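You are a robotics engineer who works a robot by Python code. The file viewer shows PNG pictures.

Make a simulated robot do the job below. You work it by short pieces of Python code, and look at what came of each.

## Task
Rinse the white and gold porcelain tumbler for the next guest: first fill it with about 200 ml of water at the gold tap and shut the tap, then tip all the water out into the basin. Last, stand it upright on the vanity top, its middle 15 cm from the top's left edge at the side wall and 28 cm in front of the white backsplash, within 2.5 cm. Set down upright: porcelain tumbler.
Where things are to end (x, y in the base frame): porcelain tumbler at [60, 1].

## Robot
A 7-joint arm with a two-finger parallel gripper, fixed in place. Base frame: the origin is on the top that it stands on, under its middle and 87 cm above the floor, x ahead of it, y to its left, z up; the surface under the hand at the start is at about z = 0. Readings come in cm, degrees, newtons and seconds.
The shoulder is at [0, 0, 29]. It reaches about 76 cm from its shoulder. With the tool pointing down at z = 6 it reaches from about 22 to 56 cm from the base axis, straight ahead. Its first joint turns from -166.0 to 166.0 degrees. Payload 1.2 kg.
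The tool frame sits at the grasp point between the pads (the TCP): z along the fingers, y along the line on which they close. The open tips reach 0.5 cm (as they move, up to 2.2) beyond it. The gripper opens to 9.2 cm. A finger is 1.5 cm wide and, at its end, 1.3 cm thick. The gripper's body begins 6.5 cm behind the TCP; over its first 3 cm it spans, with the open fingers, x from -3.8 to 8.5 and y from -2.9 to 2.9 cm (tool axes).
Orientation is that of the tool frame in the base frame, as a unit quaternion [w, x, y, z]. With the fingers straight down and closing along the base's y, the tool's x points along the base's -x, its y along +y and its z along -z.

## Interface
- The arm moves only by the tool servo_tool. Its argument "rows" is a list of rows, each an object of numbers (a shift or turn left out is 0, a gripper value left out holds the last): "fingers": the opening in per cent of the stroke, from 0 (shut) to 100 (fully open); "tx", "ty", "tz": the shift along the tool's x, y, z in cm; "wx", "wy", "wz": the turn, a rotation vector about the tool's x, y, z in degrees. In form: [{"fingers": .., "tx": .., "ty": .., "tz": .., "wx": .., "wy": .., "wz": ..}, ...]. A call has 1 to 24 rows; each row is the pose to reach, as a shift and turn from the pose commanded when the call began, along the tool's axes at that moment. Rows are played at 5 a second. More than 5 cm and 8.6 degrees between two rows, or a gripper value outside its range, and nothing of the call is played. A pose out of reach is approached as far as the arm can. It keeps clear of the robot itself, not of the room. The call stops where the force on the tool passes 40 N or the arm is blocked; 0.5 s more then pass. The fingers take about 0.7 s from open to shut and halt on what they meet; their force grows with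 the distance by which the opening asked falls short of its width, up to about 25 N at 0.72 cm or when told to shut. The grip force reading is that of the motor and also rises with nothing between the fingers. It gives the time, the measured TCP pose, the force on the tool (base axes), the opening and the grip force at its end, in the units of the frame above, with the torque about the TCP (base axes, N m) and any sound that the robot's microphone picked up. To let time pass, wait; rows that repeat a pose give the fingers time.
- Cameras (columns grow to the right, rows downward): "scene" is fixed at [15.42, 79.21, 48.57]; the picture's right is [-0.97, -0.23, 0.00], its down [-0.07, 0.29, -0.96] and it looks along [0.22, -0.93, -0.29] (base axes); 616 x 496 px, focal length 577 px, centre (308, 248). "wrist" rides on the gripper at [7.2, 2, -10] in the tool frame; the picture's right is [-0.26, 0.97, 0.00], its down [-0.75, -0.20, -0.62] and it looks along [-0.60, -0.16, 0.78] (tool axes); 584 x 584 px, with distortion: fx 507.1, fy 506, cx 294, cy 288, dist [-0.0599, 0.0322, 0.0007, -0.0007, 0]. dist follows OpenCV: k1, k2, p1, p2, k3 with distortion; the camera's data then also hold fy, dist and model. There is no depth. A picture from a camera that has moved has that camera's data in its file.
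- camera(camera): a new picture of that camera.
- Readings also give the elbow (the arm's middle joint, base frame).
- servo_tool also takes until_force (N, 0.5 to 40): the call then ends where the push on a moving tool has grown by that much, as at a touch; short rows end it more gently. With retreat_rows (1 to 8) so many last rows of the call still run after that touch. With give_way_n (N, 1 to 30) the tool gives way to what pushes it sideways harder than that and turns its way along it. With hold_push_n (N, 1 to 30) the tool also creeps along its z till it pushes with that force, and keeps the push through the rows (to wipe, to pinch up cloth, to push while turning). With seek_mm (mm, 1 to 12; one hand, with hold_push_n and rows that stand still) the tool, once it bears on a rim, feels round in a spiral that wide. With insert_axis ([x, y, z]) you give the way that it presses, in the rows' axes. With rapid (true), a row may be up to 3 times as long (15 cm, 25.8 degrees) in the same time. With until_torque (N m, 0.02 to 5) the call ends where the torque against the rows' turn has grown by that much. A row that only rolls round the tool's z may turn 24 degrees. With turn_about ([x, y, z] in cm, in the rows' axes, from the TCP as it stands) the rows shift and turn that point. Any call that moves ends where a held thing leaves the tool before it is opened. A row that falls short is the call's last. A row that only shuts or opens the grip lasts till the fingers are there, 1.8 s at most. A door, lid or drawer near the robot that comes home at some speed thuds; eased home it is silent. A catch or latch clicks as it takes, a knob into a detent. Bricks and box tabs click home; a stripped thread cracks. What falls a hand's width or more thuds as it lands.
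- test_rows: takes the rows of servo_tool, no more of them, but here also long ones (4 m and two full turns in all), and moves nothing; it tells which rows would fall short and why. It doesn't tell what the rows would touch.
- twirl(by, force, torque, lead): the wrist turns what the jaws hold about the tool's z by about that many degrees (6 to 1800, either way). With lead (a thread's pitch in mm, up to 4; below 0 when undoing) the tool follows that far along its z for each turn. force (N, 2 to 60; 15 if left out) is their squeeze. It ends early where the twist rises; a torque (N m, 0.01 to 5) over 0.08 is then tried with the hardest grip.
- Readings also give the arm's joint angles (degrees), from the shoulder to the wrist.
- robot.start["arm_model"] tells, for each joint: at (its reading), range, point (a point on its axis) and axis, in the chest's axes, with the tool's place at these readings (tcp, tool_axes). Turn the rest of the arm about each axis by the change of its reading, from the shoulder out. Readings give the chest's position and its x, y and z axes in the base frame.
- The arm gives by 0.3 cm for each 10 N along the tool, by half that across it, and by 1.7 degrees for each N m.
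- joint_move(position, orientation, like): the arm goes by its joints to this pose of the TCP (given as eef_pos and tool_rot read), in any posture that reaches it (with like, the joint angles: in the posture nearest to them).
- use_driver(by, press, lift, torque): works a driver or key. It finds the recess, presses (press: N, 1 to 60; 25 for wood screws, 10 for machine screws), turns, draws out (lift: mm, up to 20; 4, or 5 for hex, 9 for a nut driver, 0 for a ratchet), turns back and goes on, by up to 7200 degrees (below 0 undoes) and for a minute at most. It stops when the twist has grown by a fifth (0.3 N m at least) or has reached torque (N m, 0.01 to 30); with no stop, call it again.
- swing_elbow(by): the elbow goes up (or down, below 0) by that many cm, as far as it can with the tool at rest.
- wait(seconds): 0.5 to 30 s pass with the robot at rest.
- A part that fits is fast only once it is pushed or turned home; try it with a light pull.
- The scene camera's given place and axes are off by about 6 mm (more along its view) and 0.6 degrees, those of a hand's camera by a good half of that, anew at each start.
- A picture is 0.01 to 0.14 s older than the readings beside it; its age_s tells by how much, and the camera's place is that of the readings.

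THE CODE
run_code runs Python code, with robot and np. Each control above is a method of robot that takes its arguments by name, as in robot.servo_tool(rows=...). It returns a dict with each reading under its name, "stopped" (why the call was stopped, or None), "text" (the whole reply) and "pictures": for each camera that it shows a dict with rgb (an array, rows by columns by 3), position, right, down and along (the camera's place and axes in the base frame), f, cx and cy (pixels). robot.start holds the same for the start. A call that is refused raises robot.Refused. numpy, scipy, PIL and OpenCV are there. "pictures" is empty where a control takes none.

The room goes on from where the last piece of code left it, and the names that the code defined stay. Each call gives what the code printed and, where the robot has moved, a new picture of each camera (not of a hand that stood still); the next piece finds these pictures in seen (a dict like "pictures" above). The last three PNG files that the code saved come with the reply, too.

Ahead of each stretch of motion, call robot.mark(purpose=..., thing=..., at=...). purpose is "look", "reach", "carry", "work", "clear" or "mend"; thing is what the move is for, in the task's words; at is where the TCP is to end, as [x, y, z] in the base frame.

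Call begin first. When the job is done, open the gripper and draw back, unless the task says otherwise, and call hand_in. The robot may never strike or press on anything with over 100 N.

Request:
begin()

```text
The code runs in /workdir/runs/start0.
time_s: 0.0
eef_pos: [34.16, -4.88, 38.3]
tool_rot: [0.0, 0.001, 1.0, 0.0]
ft_force: [-0.5, 0.1, 0.5]
torque: [-0.01, 0.03, 0.03]
width: 9.22
grip_force: 0.1
joint angles: [5.0, 8.7, -5.0, 86.3, -8.6, 84.9, -1.3]
elbow: [7.61, -0.84, 57.29]
chest position: [0.07, 0.06, 29.06]
chest axes: [[1.0, -0.0004, 0.0], [0.0004, 1.0, 0.0], [0.0, 0.0, 1.0]]
at 0 s; pictures: scene, wrist
```

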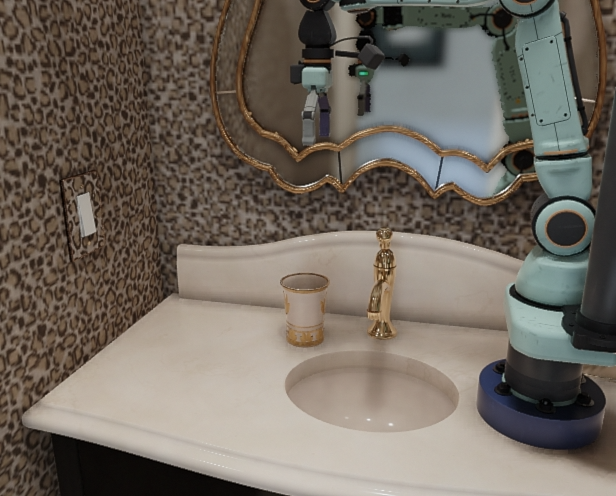

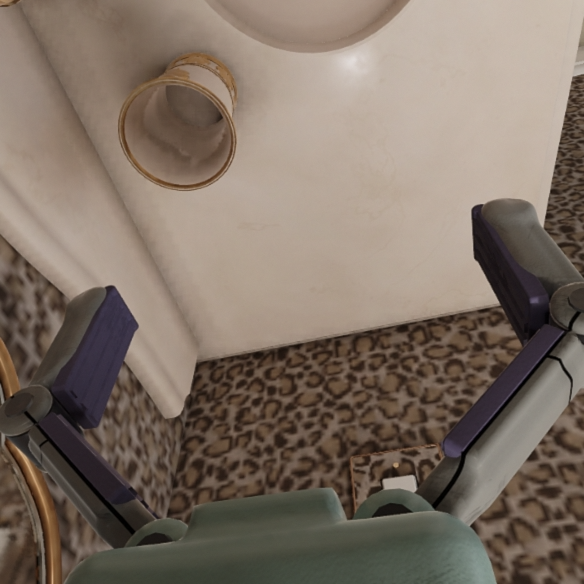

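```python
import json
s=robot.start
for k,v in s.items():
    if k!='pictures': print(k,':',v)
for k,p in s['pictures'].items():
    print(k,{a:(b if a!='rgb' else b.shape) for a,b in p.items()})
from PIL import Image
im=Image.fromarray(s['pictures']['scene']['rgb'])
im.crop((260,210,480,450)).resize((1100,1200),Image.LANCZOS).save('a.png')
print([m for m in dir(robot) if not m.startswith('_')])
```

```text
stopped : None
text : time_s: 0.0
eef_pos: [34.16, -4.88, 38.3]
tool_rot: [0.0, 0.001, 1.0, 0.0]
ft_force: [-0.5, 0.1, 0.5]
torque: [-0.01, 0.03, 0.03]
width: 9.22
grip_force: 0.1
joint angles: [5.0, 8.7, -5.0, 86.3, -8.6, 84.9, -1.3]
elbow: [7.61, -0.84, 57.29]
chest position: [0.07, 0.06, 29.06]
chest axes: [[1.0, -0.0004, 0.0], [0.0004, 1.0, 0.0], [0.0, 0.0, 1.0]]
time_s : 0.0
eef_pos : [34.16, -4.88, 38.3]
tool_rot : [0.0, 0.001, 1.0, 0.0]
ft_force : [-0.5, 0.1, 0.5]
torque : [-0.01, 0.03, 0.03]
width : 9.22
grip_force : 0.1
joint angles : [5.0, 8.7, -5.0, 86.3, -8.6, 84.9, -1.3]
elbow : [7.61, -0.84, 57.29]
chest position : [0.07, 0.06, 29.06]
chest axes : [[1.0, -0.0004, 0.0], [0.0004, 1.0, 0.0], [0.0, 0.0, 1.0]]
arm_model : {'at': [4.98, 8.68, -4.98, 86.34, -8.57, 84.95, -1.34], 'range': [[-164.0, 164.0], [-84.0, 118.0], [-147.0, 147.0], [2.0, 147.0], [-84.0, 84.0], [-115.0, 115.0], [-172.0, 172.0]], 'point': [[0.0, 0.0, -10.0], [0.0, 0.0, 0.0], [1.31, -0.11, 8.6], [7.28, -0.9, 28.22], [28.74, -4.63, 29.33], [34.12, -4.76, 28.85], [34.12, -4.76, 21.85]], 'axis': [[0.0, 0.0, -1.0], [0.0868, 0.9962, 0.0], [0.1504, -0.0131, 0.9885], [0.172, 0.985, -0.0131], [-0.088, 0.0021, -0.9961], [0.0238, 0.9997, 0.0], [0.0, 0.0, -1.0]], 'slides': [False, False, False, False, False, False, False], 'tcp': [34.12, -4.76, 9.25], 'tool_axes': [[-1.0, 0.0005, 0.0], [0.0005, 1.0, 0.0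], [0.0, 0.0, -1.0]]}
scene {'position': array([15.42, 79.21, 48.57]), 'right': array([-0.9737, -0.2279,  0.    ]), 'down': array([-0.0667,  0.2852, -0.9561]), 'along': array([ 0.2179, -0.931 , -0.2929]), 'f': 576.9, 'cx': 308.0, 'cy': 248.0, 'age_s': 0.106, 'rgb': (496, 616, 3)}
wrist {'position': array([26.84, -2.8 , 48.31]), 'right': array([ 2.630e-01,  9.648e-01, -9.000e-04]), 'down': array([ 0.7526, -0.2046,  0.6259]), 'along': array([ 0.6038, -0.1653, -0.7799]), 'f': 507.1, 'cx': 294.0, 'cy': 288.0, 'fy': 506.0, 'dist': array([-0.0599,  0.0322,  0.0007, -0.0007,  0.    ]), 'model': 'radial', 'age_s': 0.096, 'rgb': (584, 584, 3)}
['Refused', 'start']
at 0 s; pictures: a.png
```

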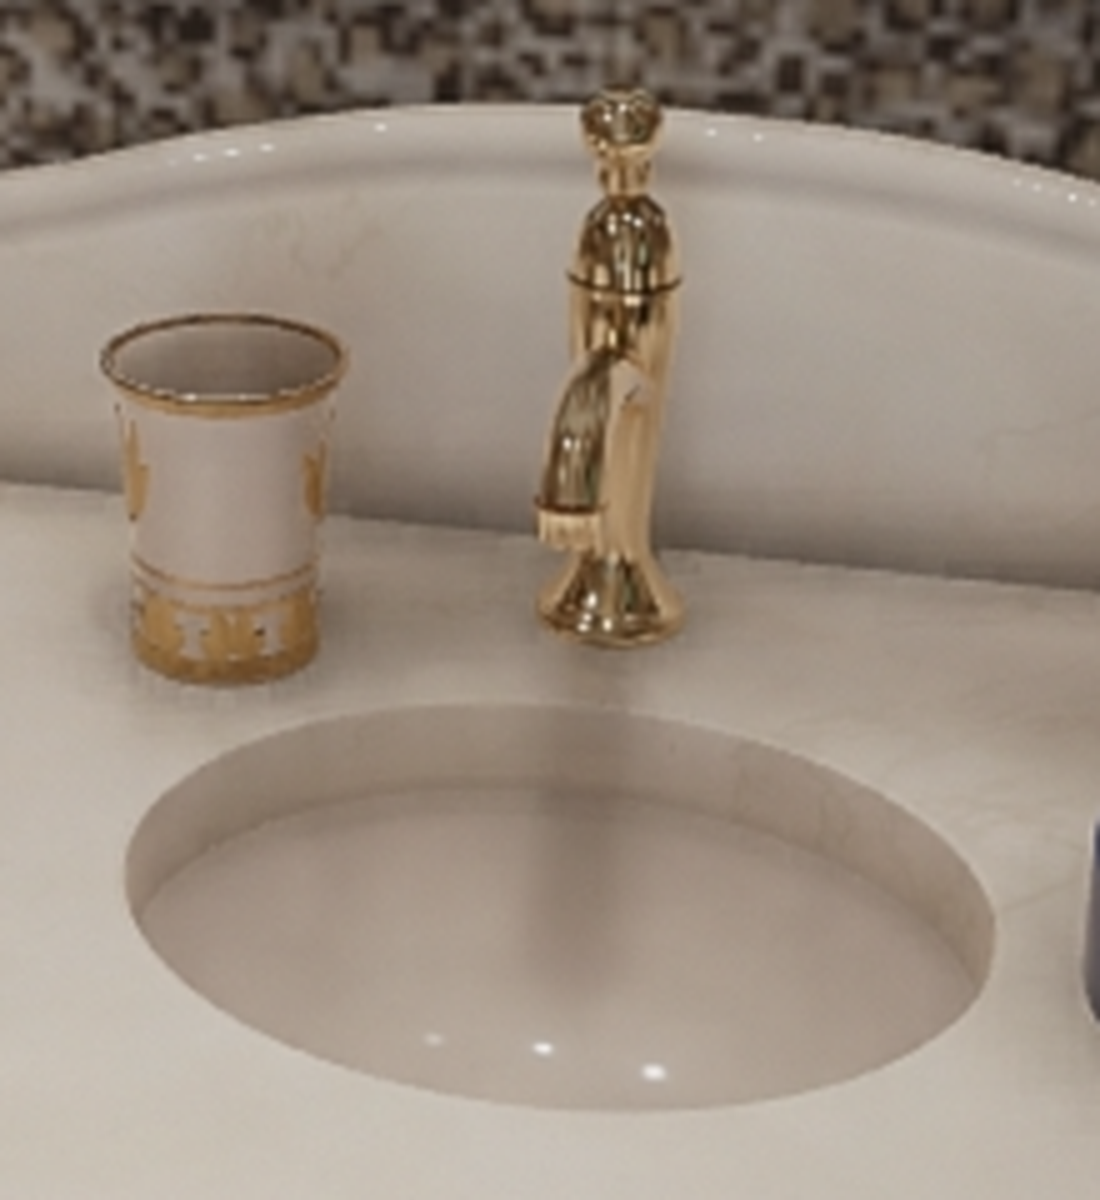

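```python
import cv2
from scipy.spatial.transform import Rotation as Rot
np.set_printoptions(precision=2,suppress=True)
def ray(p,u,v):
    if 'dist' in p:
        K=np.array([[p['f'],0,p['cx']],[0,p['fy'],p['cy']],[0,0,1.]])
        x,y=cv2.undistortPoints(np.array([[[u,v]]],float),K,np.array(p['dist']))[0,0]
    else:
        x,y=(u-p['cx'])/p['f'],(v-p['cy'])/p['f']
    d=p['along']+x*p['right']+y*p['down']
    return np.array(p['position'],float),d/np.linalg.norm(d)
def onp(p,u,v,val=0,ax=2):
    o,d=ray(p,u,v); return o+d*(val-o[ax])/d[ax]
def proj(p,X):
    X=np.atleast_2d(np.array(X,float))-p['position']
    c=np.stack([X@p['right'],X@p['down'],X@p['along']],1)
    if 'dist' in p:
        K=np.array([[p['f'],0,p['cx']],[0,p['fy'],p['cy']],[0,0,1.]])
        return cv2.projectPoints(c,np.zeros(3),np.zeros(3),K,np.array(p['dist']))[0][:,0]
    return np.stack([p['cx']+p['f']*c[:,0]/c[:,2],p['cy']+p['f']*c[:,1]/c[:,2]],1)
def tri(obs):
    A=np.zeros((3,3));b=np.zeros(3);R=[ray(*o) for o in obs]
    for o,d in R:
        M=np.eye(3)-np.outer(d,d);A+=M;b+=M@o
    X=np.linalg.solve(A,b)
    return X,[round(float(np.linalg.norm(np.cross(X-o,d))),2) for o,d in R]
def crop(p,box,sc,name,pts=None,grid=0):
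    rgb=p['rgb'] if isinstance(p,dict) else p
    x0,y0,x1,y1=box
    a=cv2.resize(np.ascontiguousarray(rgb[y0:y1,x0:x1]).astype(np.uint8),None,fx=sc,fy=sc,interpolation=cv2.INTER_CUBIC)
    if grid:
        for x in range((x0//grid+1)*grid,x1,grid):
            X=int((x-x0+.5)*sc);cv2.line(a,(X,0),(X,10),(0,255,0),1);cv2.putText(a,str(x),(X-12,22),0,0.4,(0,255,0),1)
        for y in range((y0//grid+1)*grid,y1,grid):
            Y=int((y-y0+.5)*sc);cv2.line(a,(0,Y),(10,Y),(0,255,0),1);cv2.putText(a,str(y),(12,Y+4),0,0.4,(0,255,0),1)
    if pts is not None:
        for u,v in pts: cv2.circle(a,(int((u-x0+.5)*sc),int((v-y0+.5)*sc)),1,(255,0,0),-1)
    Image.fromarray(a).save(name)
def avgpic(cam,n=8):
    ps=[robot.camera(camera=cam)['pictures'][cam] for i in range(n)]
    p=dict(ps[-1]);p['rgb']=np.mean([q['rgb'].astype(float) for q in ps],0).round().astype(np.uint8);return p
S0=avgpic('scene');W0=avgpic('wrist')
crop(S0,(350,215,420,350),9,'a.png',grid=10)
crop(S0,(270,260,340,355),10,'b.png',grid=10)
crop(W0,(100,30,260,210),6,'c.png',grid=10)
for n,(u,v) in dict(tapbase=(382,333),basinL=(285,385),basinR=(459,398),basinfar=(370,350.5),basinnear=(380,432),cupbase=(305,339),corner=(180,295),splash=(480,328)).items(): print(n,onp(S0,u,v))
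for n,(u,v) in dict(corner=(197,362),edge=(495,306),basin=(312,52),splash=(30,20)).items(): print(n,onp(W0,u,v))
print(robot.camera(camera='scene')['text'])
```

```text
tapbase [ 24.73 -23.6    0.  ]
basinL [37.92 -0.58  0.  ]
basinR [10.55 -3.    0.  ]
basinfar [ 26.06 -15.75   0.  ]
basinnear [21.52  8.65  0.  ]
cupbase [ 38.67 -17.65   0.  ]
corner [ 71.55 -33.07   0.  ]
splash [  6.1  -30.31  -0.  ]
corner [ 73.45 -29.51   0.  ]
edge [73.76 10.81  0.  ]
basin [38.41 -4.32  0.  ]
splash [ 29.21 -27.33   0.  ]
taken
at 0 s; pictures: a.png, b.png, c.png
```

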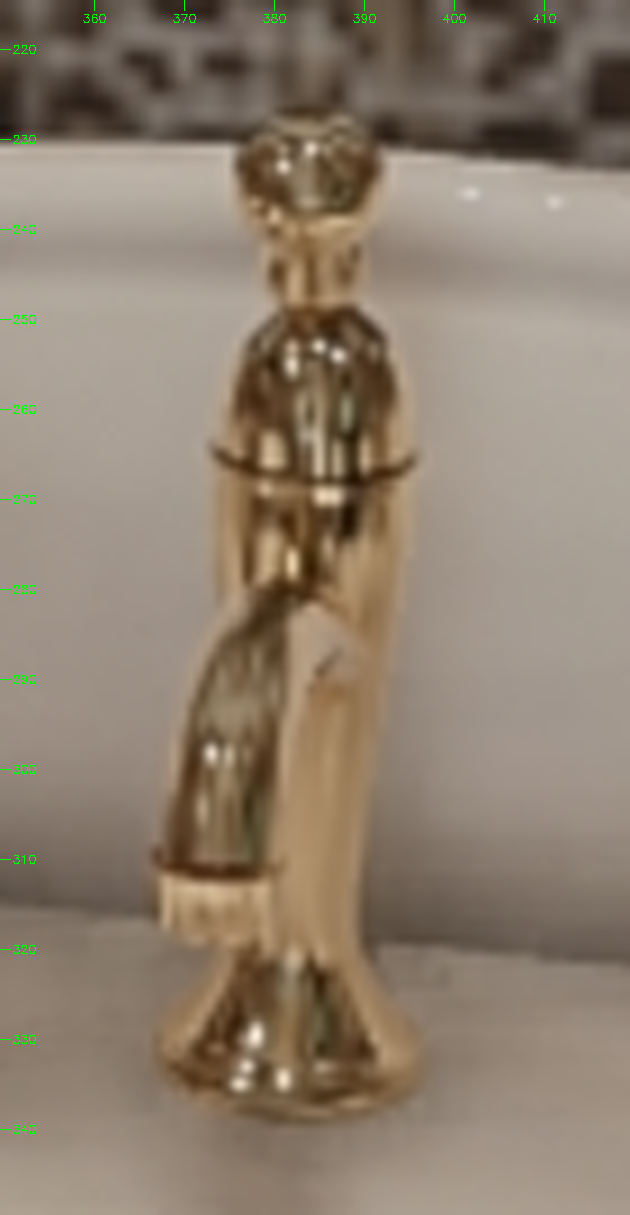

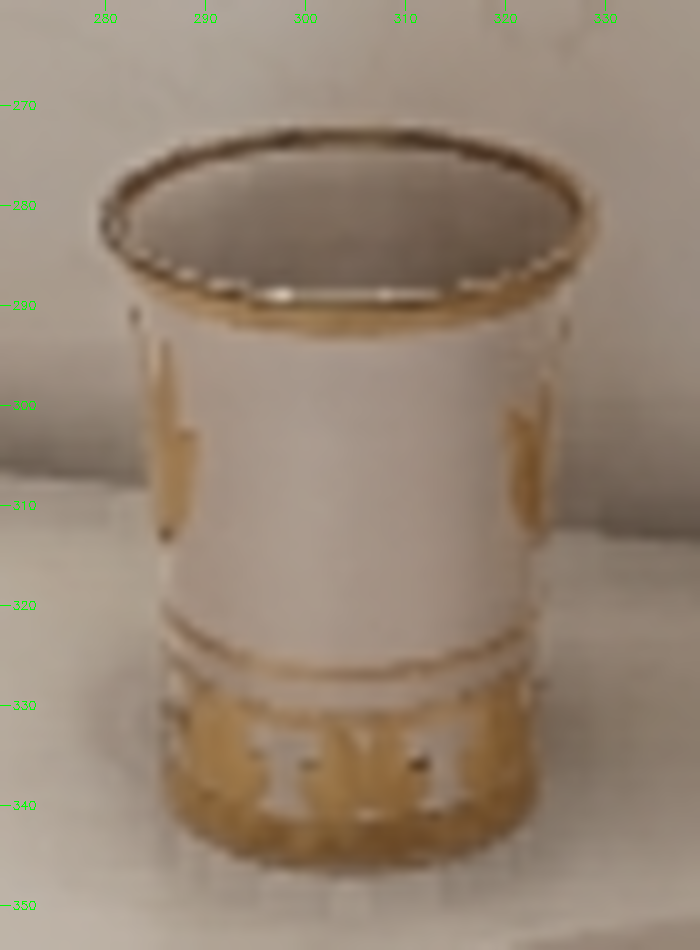

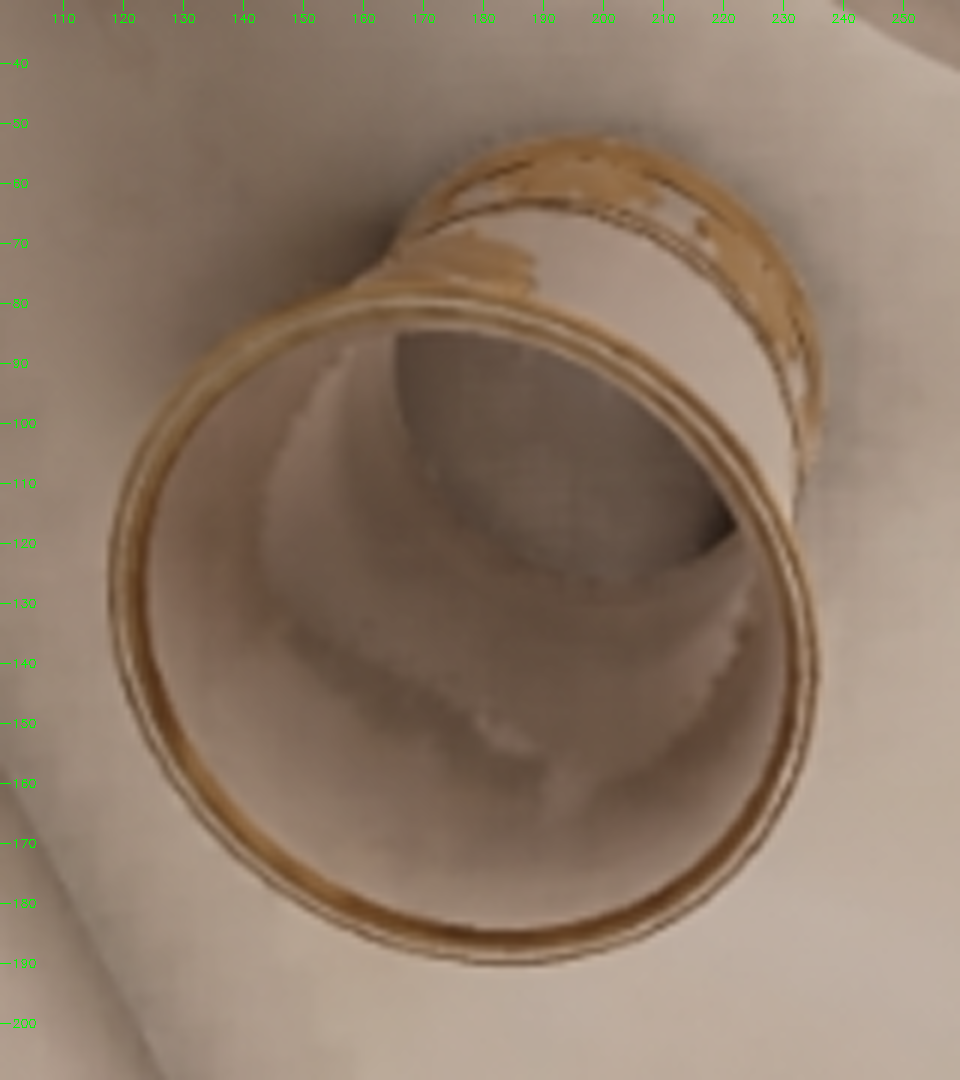

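```python
from scipy.optimize import least_squares
def c2p(pts,box,sc): return [((x/sc)-.5+box[0],(y/sc)-.5+box[1]) for x,y in pts]
rimW=c2p([(107,580),(130,452),(200,358),(300,299),(420,283),(550,312),(680,392),(770,505),(820,660),(790,805),(700,910),(520,967),(380,942),(250,862),(150,735)],(100,30),6)
baseW=c2p([(430,205),(500,152),(590,135),(680,160),(760,225),(812,310),(826,390)],(100,30),6)
def fitcirc(P):
    P=np.array(P)[:,:2];A=np.c_[2*P,np.ones(len(P))];s=np.linalg.lstsq(A,(P**2).sum(1),rcond=None)[0];r=np.sqrt(s[2]+s[0]**2+s[1]**2);return s[:2],r,np.std(np.linalg.norm(P-s[:2],axis=1))
print('base',fitcirc([onp(W0,u,v,0.3) for u,v in baseW]))
for h in (10,10.5,11,11.5,12): print(h,fitcirc([onp(W0,u,v,h) for u,v in rimW]), onp(S0,304.3,281,h), np.linalg.norm(onp(S0,279.5,281,h)-onp(S0,329,281,h)))
crop(W0,(0,0,584,584),2,'a.png',grid=50)
crop(S0,(0,0,616,496),2,'b.png',grid=50,pts=proj(S0,[[34.16,-4.88+4.6,37.8],[34.16,-4.88-4.6,37.8],[0,0,29],[0,0,0]]+[[9*np.cos(a),9*np.sin(a),0] for a in np.linspace(0,6.28,40)]))
crop(S0,(270,0,420,170),7,'c.png',grid=10,pts=proj(S0,[[34.16,-4.88+4.6,37.8],[34.16,-4.88-4.6,37.8],W0['position']]))
```

```text
base (array([ 38.94, -15.22]), np.float64(3.4386497292030995), np.float64(0.026157794216320838))
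10 (array([ 39.39, -15.8 ]), np.float64(4.645738372541905), np.float64(0.05261871019036339)) [ 39.87 -22.12  10.  ] 9.521210731301364
10.5 (array([ 39.22, -15.63]), np.float64(4.585104877729472), np.float64(0.05193196116673659)) [ 39.55 -20.81  10.5 ] 9.39778305783363
11 (array([ 39.06, -15.46]), np.float64(4.52447138291648), np.float64(0.051245212143108954)) [ 39.23 -19.5   11.  ] 9.274355384365885
11.5 (array([ 38.89, -15.29]), np.float64(4.463837888103886), np.float64(0.050558463119479695)) [ 38.92 -18.18  11.5 ] 9.150927710898157
12 (array([ 38.73, -15.12]), np.float64(4.403204393291582), np.float64(0.049871714095852074)) [ 38.6  -16.87  12.  ] 9.027500037430409
at 0 s; pictures: a.png, b.png, c.png
```

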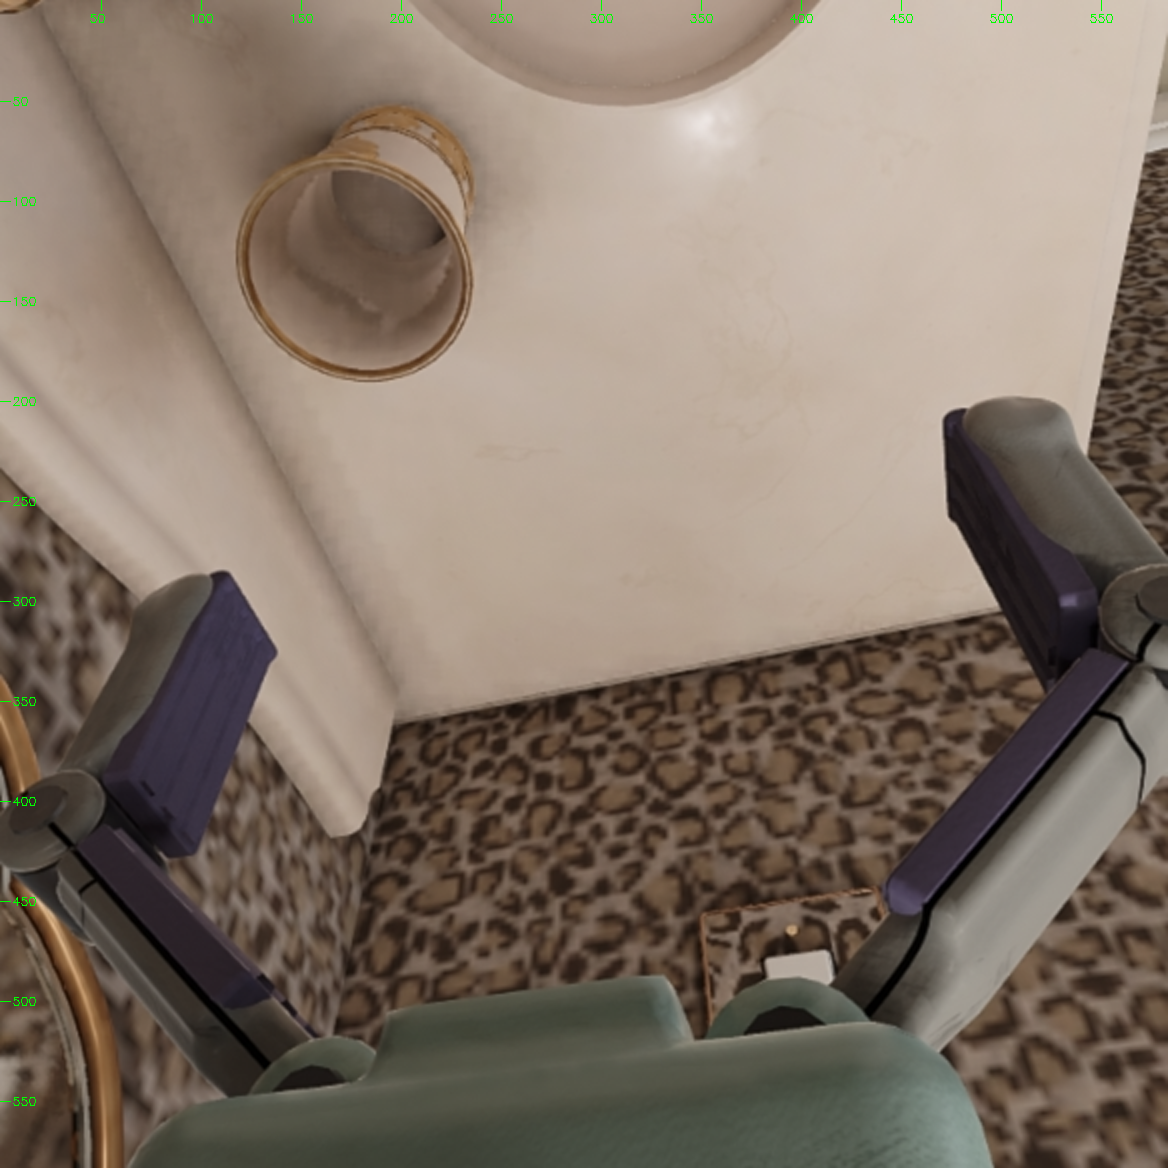

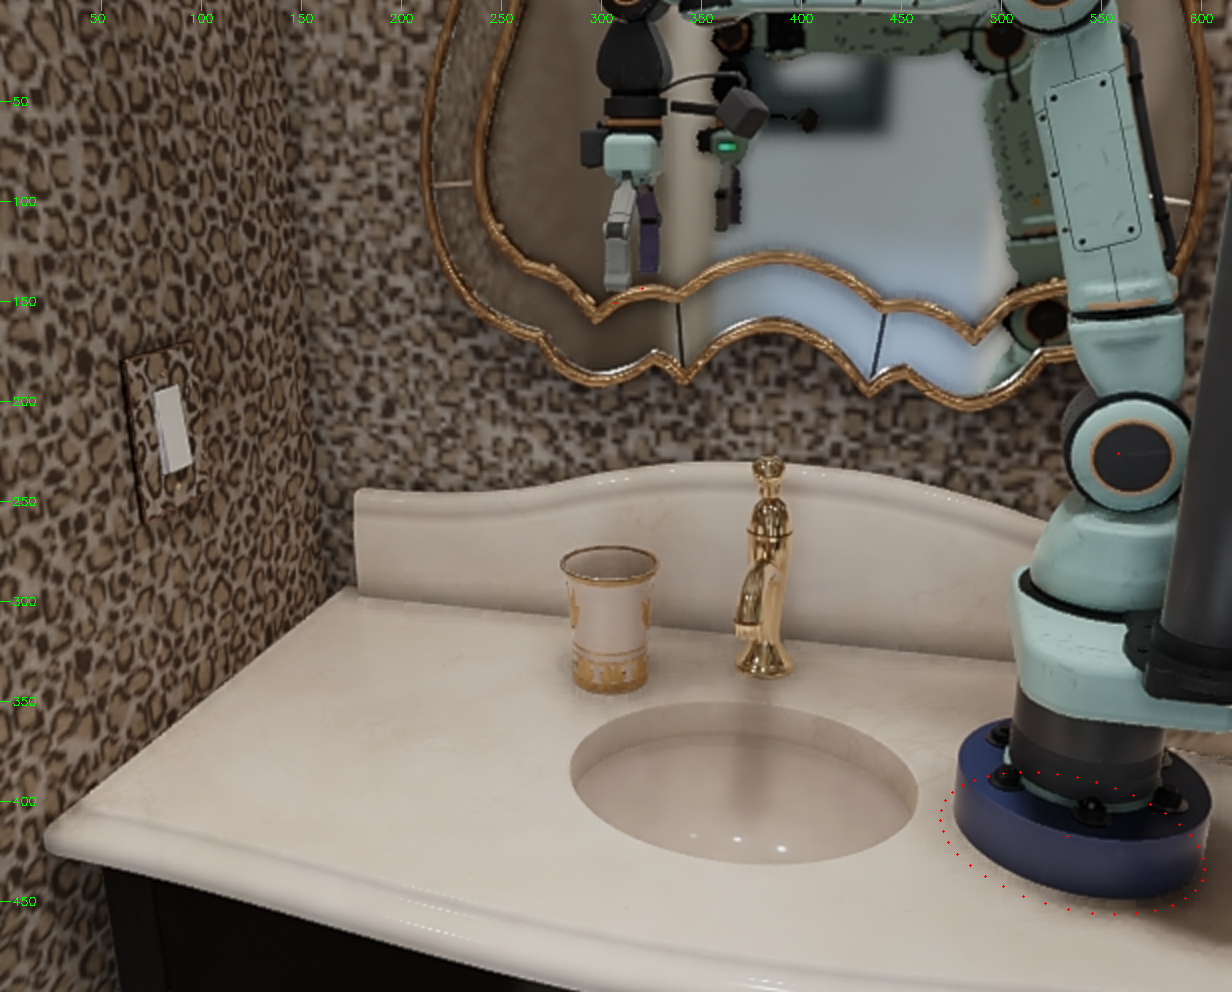

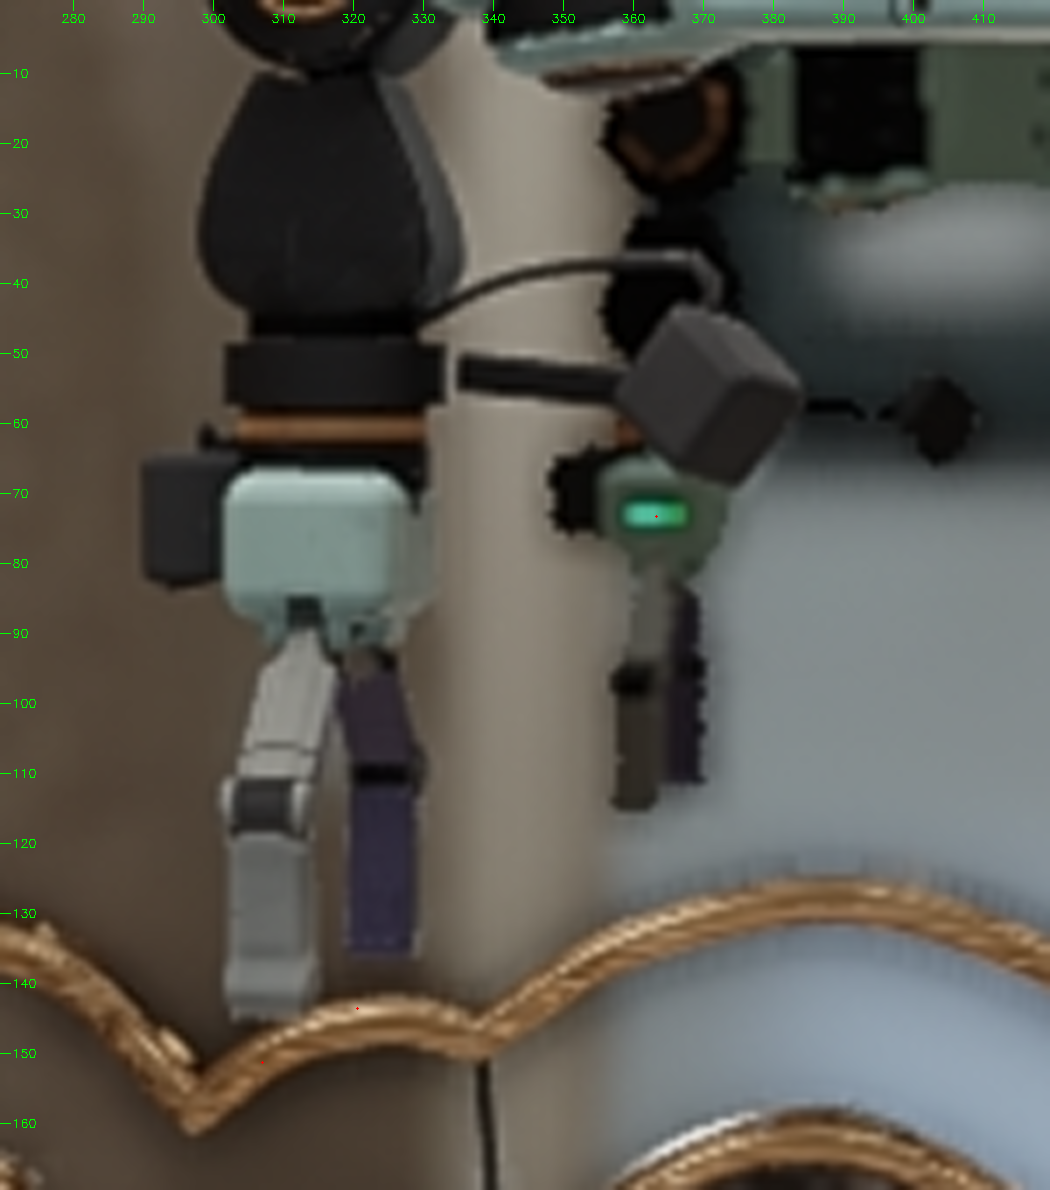

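```python
crop(S0,(465,350,616,460),7,'a.png',grid=10)
crop(S0,(150,230,230,320),9,'b.png',grid=10)
g=S0['rgb'][340:440,275:470].astype(float);g=np.clip((g-110)*2.6,0,255)
crop(g,(0,0,195,100),6,'c.png')
for uv in [(199,345),(197,362),(170,418),(100,150),(60,75),(150,252)]: print(uv,onp(W0,*uv))
for uv in [(206,0),(230,23),(265,43),(310,52.5),(350,46),(385,25),(411,0)]: print(uv,onp(W0,*uv))
```

```text
(199, 345) [ 70.4  -27.98   0.  ]
(197, 362) [ 73.45 -29.51   0.  ]
(170, 418) [ 84.2  -38.42   0.  ]
(100, 150) [ 41.76 -27.26   0.  ]
(60, 75) [ 34.08 -27.27   0.  ]
(150, 252) [ 54.67 -27.75   0.  ]
(206, 0) [ 31.95 -11.97   0.  ]
(230, 23) [ 34.2  -10.61   0.  ]
(265, 43) [36.58 -8.16  0.  ]
(310, 52.5) [38.41 -4.5   0.  ]
(350, 46) [38.8  -0.92  0.  ]
(385, 25) [37.88  2.38  0.  ]
(411, 0) [36.5   4.84  0.  ]
at 0 s; pictures: a.png, b.png, c.png
```

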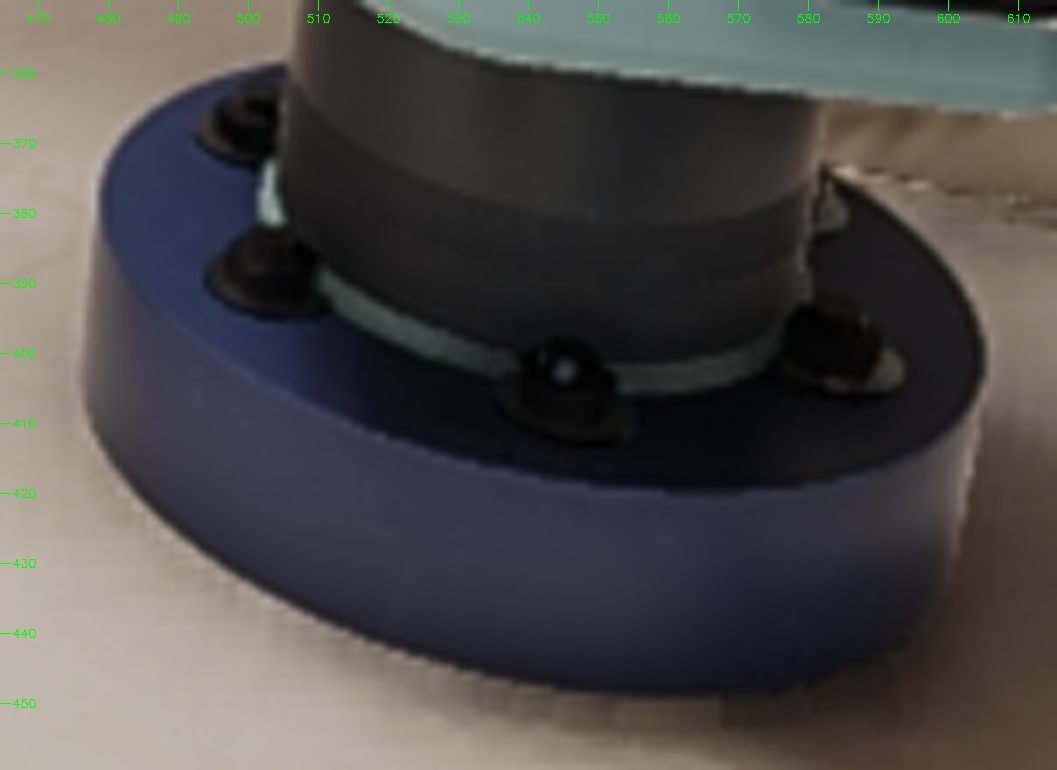

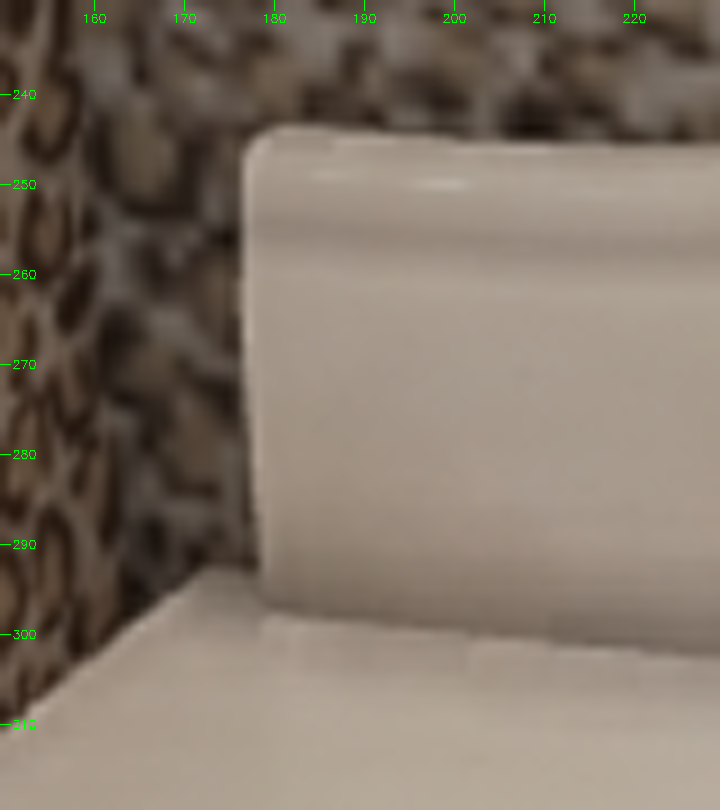

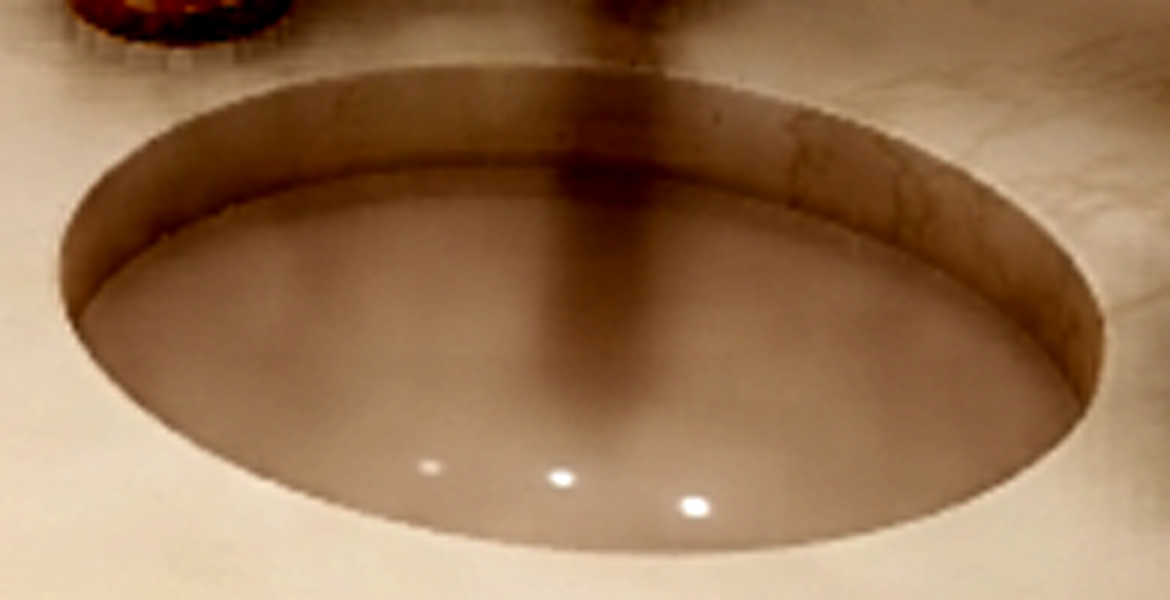

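```python
basinS=c2p([(59,268),(90,195),(180,130),(300,86),(420,67),(520,64),(700,82),(850,122),(980,185),(1070,260),(1105,340),(1075,425),(980,490),(850,535),(680,553),(500,540),(350,507),(200,445),(100,365)],(275,340),6)
basinW=[(206,0),(230,23),(265,43),(310,52.5),(350,46),(385,25),(411,0)]
baseS=c2p([(85,410),(130,487),(220,565),(340,630),(470,670),(600,691),(720,697),(830,680),(920,630)],(465,350),7)
def adj(p,x):
    q=dict(p);R=Rot.from_rotvec(np.radians(x[3:6])).as_matrix()
    q['position']=p['position']+x[:3]
    for k in('right','down','along'): q[k]=R@p[k]
    return q
def res(x):
    S=adj(S0,x[:6]);W=adj(W0,x[6:12]);bx,by,a,b,rb,cx,cy,h,rr,r0=x[12:]
    r=list(x[:3]/.6)+list(x[3:6]/.5)+list(x[6:9]/.25)+list(x[9:12]/.25)
    r+=list((proj(S,[34.16,-9.49,37.8])[0]-[324,136])/1)+list((proj(S,[34.16,0.3,37.8])[0]-[308,144.7])/1)
    for uv in baseS: r.append((np.linalg.norm(onp(S,*uv)[:2])-rb)/.2)
    for C,L in((S,basinS),(W,basinW)):
        for uv in L:
            P=onp(C,*uv);r.append((np.hypot((P[0]-bx)/a,(P[1]-by)/b)-1)*12/.15)
    for uv in rimW: r.append((np.linalg.norm(onp(W,*uv,h-.1)[:2]-[cx,cy])-rr)/.08)
    for uv in baseW: r.append((np.linalg.norm(onp(W,*uv,.3)[:2]-[cx,cy])-r0)/.08)
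    t=np.linspace(0,2*np.pi,200)
    q=proj(S,np.c_[cx+rr*np.cos(t),cy+rr*np.sin(t),0*t+h-.1]);r+=[(q[:,0].min()-279.5)/.5,(q[:,0].max()-329.2)/.5,(q[:,1].min()-272.5)/.5,(q[:,1].max()-290.7)/.7]
    q=proj(S,np.c_[cx+r0*np.cos(t),cy+r0*np.sin(t),0*t+.1]);r+=[(q[:,0].min()-285.7)/.5,(q[:,0].max()-323.4)/.5,(q[:,1].max()-346.6)/.5]
    r+=list((onp(S,172.5,292.5)-onp(W,197,362))[:2]/.6)+list((onp(S,178.7,297.5)-onp(W,199,345))[:2]/.6)
    return r
o=least_squares(res,np.r_[np.zeros(12),24.5,-1.5,14,12,9,39,-15.3,11.4,4.5,3.4]);print(o.x,o.cost)
xs=o.x[:6];S=adj(S0,xs);W=adj(W0,o.x[6:12])
tb=onp(S,381.5,332);print('tap base',tb,np.linalg.norm(onp(S,366.5,332)-onp(S,396.5,332)))
for n,uv in dict(outlet=(373.3,318),ring=(384.3,264),dometop=(384.5,248),knob=(383.8,232),knobtop=(383.8,227)).items():
    print(n,onp(S,*uv,tb[0],0),onp(S,*uv,tb[1],1),[onp(S,*uv,y,1) for y in(-16,-10,-6)])
print([onp(S,*uv) for uv in[(178.7,297.5),(480,328),(172.5,292.5),(100,352),(35,405)]])
print([onp(W,*uv) for uv in[(199,345),(197,362),(495,306),(100,150)]])
```

```text
[  0.21  -0.45  -0.16   0.6    0.2    0.21  -0.17   0.18  -0.04  -0.13
   0.27  -0.02  24.69  -1.62  13.6   11.82   8.46  38.58 -15.21  11.48
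   4.47   3.49] 11.913120040531542
tap base [ 25.04 -21.33   0.  ] 5.698626685038329
outlet [25.04 -6.33  9.57] [ 26.7  -21.33   2.72] [array([ 26.11, -16.  ,   5.16]), array([ 25.45, -10.  ,   7.89]), array([25.  , -6.  ,  9.72])]
ring [ 25.04 -21.    13.78] [ 25.07 -21.33  13.67] [array([ 24.57, -16.  ,  15.52]), array([ 24. , -10. ,  17.6]), array([23.63, -6.  , 18.99])]
dometop [ 25.04 -20.06  17.13] [ 25.16 -21.33  16.73] [array([ 24.65, -16.  ,  18.42]), array([ 24.08, -10.  ,  20.32]), array([23.7 , -6.  , 21.58])]
knob [ 25.04 -17.55  20.81] [ 25.41 -21.33  19.73] [array([ 24.89, -16.  ,  21.25]), array([ 24.3 , -10.  ,  22.97]), array([23.91, -6.  , 24.12])]
knobtop [ 25.04 -17.17  21.81] [ 25.45 -21.33  20.66] [array([ 24.93, -16.  ,  22.13]), array([ 24.34, -10.  ,  23.8 ]), array([23.95, -6.  , 24.91])]
[array([ 69.93, -28.02,  -0.  ]), array([  6.76, -27.51,   0.  ]), array([ 72.53, -30.37,   0.  ]), array([72.46, -1.72,  0.  ]), array([72.48, 15.37,  0.  ])]
[array([ 69.84, -27.82,   0.  ]), array([ 72.86, -29.34,  -0.  ]), array([73.09, 10.79, -0.  ]), array([ 41.35, -27.16,   0.  ])]
at 0 s; pictures: none, as the robot has not moved
```

```python
AM=robot.start['arm_model'];q0=np.array(AM['at']);lim=np.array(AM['range']);CH=np.array([0.07,0.0,29.06])
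def fk(q,pts=False):
    R=np.eye(3);t=np.zeros(3);P=[]
    for i in range(7):
        a=np.array(AM['axis'][i]);a=a/np.linalg.norm(a);p=np.array(AM['point'][i])
        P.append(R@p+t+CH)
        Ri=Rot.from_rotvec(a*np.radians(q[i]-q0[i])).as_matrix()
        t=R@(p-Ri@p)+t;R=R@Ri
    X=R@np.array(AM['tcp'])+t+CH;RR=R@np.array(AM['tool_axes']).T
    return (X,RR,np.array(P)) if pts else (X,RR)
def ik(X,R,qs,w=0.002):
    def f(q):
        x,r=fk(q);return np.r_[x-X,np.degrees(Rot.from_matrix(r@R.T).as_rotvec())*.5,w*(q-qs)]
    o=least_squares(f,np.clip(qs,lim[:,0]+.1,lim[:,1]-.1),bounds=(lim[:,0],lim[:,1]),xtol=1e-5,ftol=1e-5);return o.x,np.linalg.norm(o.fun[:6])
def ori(az,dip,roll=0):
    a,d=np.radians([az,dip]);z=np.array([np.cos(a)*np.cos(d),np.sin(a)*np.cos(d),-np.sin(d)]);x=np.array([np.cos(a)*np.sin(d),np.sin(a)*np.sin(d),np.cos(d)])
    return np.c_[x,np.cross(z,x),z]@Rot.from_euler('z',roll,degrees=True).as_matrix()
def q2R(q): return Rot.from_quat([q[1],q[2],q[3],q[0]]).as_matrix()
def interp(A,B,n):
    rv=Rot.from_matrix(B[1]@A[1].T).as_rotvec()
    return [(np.array(A[0])+(np.array(B[0])-A[0])*s,Rot.from_rotvec(rv*s).as_matrix()@A[1]) for s in np.arange(1,n+1)/n]
def follow(poses,q,n=6):
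    cur=fk(q)
    for P in poses:
        e=0
        for X,R in interp(cur,P,n): q,ee=ik(X,R,q);e=max(e,ee)
        cur=P;print(np.array(P[0]),q.round(0),'err',round(e,2),'elbow',fk(q,True)[2][3].round(0),'wrist',fk(q,True)[2][5].round(0))
    return q
print(fk(q0))
for dip in (30,45):
    print(dip)
    follow([((28,-4,25),ori(-80,dip)),((38.6,-15.2,7),ori(-60,dip)),((24.8,-7,3),ori(-90,dip)),((24.8,-7,-5),ori(-90,dip)),((45,0,9),ori(-60,dip)),((60,1,7),ori(-40,dip))],q0)
```

```text
(array([34.19, -4.76, 38.31]), array([[-1.,  0.,  0.],
       [ 0.,  1.,  0.],
       [ 0.,  0., -1.]]))
30
[28 -4 25] [-91.  57. -85. 131.   4.  41. -93.] err 0.0 elbow [ 3. 25. 44.] wrist [25. 13. 35.]
[ 38.6 -15.2   7. ] [-52.  86. -61. 122.  -2. -11. -83.] err 0.0 elbow [20. 21. 30.] wrist [30. -0. 17.]
[24.8 -7.   3. ] [-67.  81. -45. 125.  -1.  25. -52.] err 0.0 elbow [13. 26. 32.] wrist [25. 10. 13.]
[24.8 -7.  -5. ] [-63.  93. -37. 113.  -1.  25. -43.] err 0.0 elbow [15. 25. 25.] wrist [25. 10.  5.]
[45  0  9] [-64.  82. -62. 100.  -3.  24. -80.] err 0.0 elbow [15. 25. 32.] wrist [37. 15. 19.]
[60  1  7] [-44.  91. -66.  67.  -6.  17. -90.] err 0.0 elbow [23. 18. 27.] wrist [47. 12. 17.]
45
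[28 -4 25] [ -86.   29.  -73.  130.   23.   42. -101.] err 0.0 elbow [ 4. 15. 54.] wrist [26. 10. 39.]
[ 38.6 -15.2   7. ] [ -37.   65.  -52.  121.   -2.   -9. -105.] err 0.0 elbow [23. 14. 40.] wrist [32. -3. 21.]
[24.8 -7.   3. ] [-53.  65. -38. 132.   5.  13. -62.] err 0.0 elbow [18. 21. 39.] wrist [25.  7. 17.]
[24.8 -7.  -5. ] [-50.  80. -31. 121.   5.   9. -54.] err 0.0 elbow [20. 21. 31.] wrist [25.  7.  9.]
[45  0  9] [-53.  65. -50. 101.   1.  22. -93.] err 0.0 elbow [18. 20. 40.] wrist [38. 12. 23.]
[60  1  7] [ -34.   79.  -50.   63.   -8.   24. -106.] err 0.0 elbow [25. 14. 33.] wrist [49. 10. 21.]
at 0 s; pictures: none, as the robot has not moved
```

```python
Rs=q2R(robot.start['tool_rot']);Xs=np.array(robot.start['eef_pos'])
camT={k:Rs.T@W0[k] for k in('right','down','along')};camP=Rs.T@(W0['position']-Xs)
def vcam(X,R):
    p={k:v for k,v in W0.items() if k!='rgb'};p['position']=np.array(X)+R@camP
    for k in camT:p[k]=R@camT[k]
    return p
KP=[(25,-17.5,21),(25,-21,14),(25,-7,9),(24.7,-1.6,-12),(24.7,-7,-12),(38.6,-15.2,11)]
for X,az,dip in [((33,-6,30),-105,40),((33,-6,30),-90,40),((33,-8,32),-110,40),((32,-8,32),-100,40),((32,-8,30),-115,35),((32,-8,32),-120,40),((32,-6,32),-120,40)]:
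    print(X,az,dip,proj(vcam(X,ori(az,dip)),KP).round(0).tolist())
```

```text
(33, -6, 30) -105 40 [[382.0, 22.0], [360.0, 57.0], [463.0, 271.0], [467.0, 358.0], [441.0, 311.0], [219.0, 249.0]]
(33, -6, 30) -90 40 [[462.0, 33.0], [434.0, 61.0], [479.0, 300.0], [463.0, 382.0], [451.0, 330.0], [246.0, 217.0]]
(33, -8, 32) -110 40 [[381.0, 77.0], [356.0, 100.0], [470.0, 293.0], [474.0, 368.0], [446.0, 324.0], [234.0, 291.0]]
(32, -8, 32) -100 40 [[405.0, 91.0], [383.0, 106.0], [464.0, 318.0], [462.0, 388.0], [442.0, 340.0], [232.0, 276.0]]
(32, -8, 30) -115 35 [[344.0, 92.0], [325.0, 125.0], [462.0, 316.0], [479.0, 400.0], [444.0, 356.0], [213.0, 332.0]]
(32, -8, 32) -120 40 [[322.0, 91.0], [304.0, 116.0], [448.0, 285.0], [467.0, 357.0], [432.0, 318.0], [217.0, 323.0]]
(32, -6, 32) -120 40 [[298.0, 67.0], [285.0, 97.0], [427.0, 264.0], [454.0, 342.0], [419.0, 305.0], [200.0, 301.0]]
at 0 s; pictures: none, as the robot has not moved
```

```python
cmd=[Xs.copy(),Rs.copy()];last=robot.start;LOG=[]
def mkrows(poses,fing=None,base=None):
    X0,R0=base or cmd;rows=[]
    for i,(X,R) in enumerate(poses):
        t=R0.T@(np.array(X)-X0);w=np.degrees(Rot.from_matrix(R0.T@R).as_rotvec())
        r=dict(tx=t[0],ty=t[1],tz=t[2],wx=w[0],wy=w[1],wz=w[2]);r={k:float(round(v,3)) for k,v in r.items()}
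        if fing is not None: r['fingers']=float(fing[i] if hasattr(fing,'__len__') else fing)
        rows.append(r)
    return rows
def path(wps,v=3.0,w=6.0,start=None,smooth=0.12,ease=True):
    P=[tuple(start or cmd)]+[(np.array(X,float),R) for X,R in wps];D=[P[0]];
    L=[max(np.linalg.norm(b[0]-a[0])/v,np.degrees(Rot.from_matrix(b[1]@a[1].T).magnitude())/w,1e-3) for a,b in zip(P,P[1:])];T=sum(L)
    for a,b,l in zip(P,P[1:],L): D+=interp(a,b,max(1,int(round(400*l/T))))
    X=np.array([d[0] for d in D]);Q=Rot.from_matrix(np.array([d[1] for d in D])).as_quat()
    for i in range(1,len(Q)):
        if Q[i]@Q[i-1]<0:Q[i]*=-1
    N=len(X);k=int(min(N*smooth,N*0.8/T)) if len(wps)>1 else 0
    n=int(np.ceil(T+(2 if ease else 0)));sp=np.ones(n)
    if ease: sp=np.minimum(1,np.minimum(np.arange(1,n+1),np.arange(n,0,-1))/3)
    s=np.cumsum(sp)/sp.sum();out=[]
    for u in s:
        i=int(round(u*(N-1)));kk=min(k,i,N-1-i)
        out.append((X[i-kk:i+kk+1].mean(0),Rot.from_quat(Q[i-kk:i+kk+1].mean(0)).as_matrix()))
    return out
def show(r): print('t',r['time_s'],'pos',r['eef_pos'],'F',r['ft_force'],'T',r['torque'],'w',r['width'],'g',r['grip_force'],'q',r['joint angles'],'stop',r['stopped'],[l for l in r['text'].split('\n') if not l.startswith(('time_s','eef_pos','tool_rot','ft_force','torque','width','grip_force','joint','elbow','chest'))])
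def play(poses,fing=None,**kw):
    global last
    for i in range(0,len(poses),24):
        ch=poses[i:i+24];f=fing[i:i+24] if hasattr(fing,'__len__') else fing
        r=robot.servo_tool(rows=mkrows(ch,f),**kw);last=r;LOG.append(r);show(r)
        if r['stopped']:
            cmd[:]=[np.array(r['eef_pos']),q2R(r['tool_rot'])];return r
        cmd[:]=[np.array(ch[-1][0],float),ch[-1][1]]
    print('dev',np.array(r['eef_pos'])-cmd[0],np.degrees(Rot.from_matrix(q2R(r['tool_rot'])@cmd[1].T).as_rotvec()))
    return r
P=path([((30.5,-7,31),ori(-105,40))],v=3,w=7);print(len(P),robot.test_rows(rows=mkrows(P))['text'])
robot.mark(purpose='reach',thing='gold tap',at=[30.5,-7,31])
r=play(P);print(r['pictures'].keys())
W1=avgpic('wrist',5);crop(W1,(0,0,584,584),2,'a.png',grid=50)
```

```text
15 every row is in reach
t 3.6 pos [30.5, -7.01, 30.9] F [-0.2, 0.6, -0.6] T [0.0, 0.03, -0.03] w 9.22 g 0.0 q [-67.9, 61.0, -101.7, 106.5, -32.2, 66.9, -75.3] stop None []
dev [ 0.   -0.01 -0.1 ] [-0.04 -0.14  0.27]
dict_keys([])
at 4 s; pictures: scene, wrist, a.png
```

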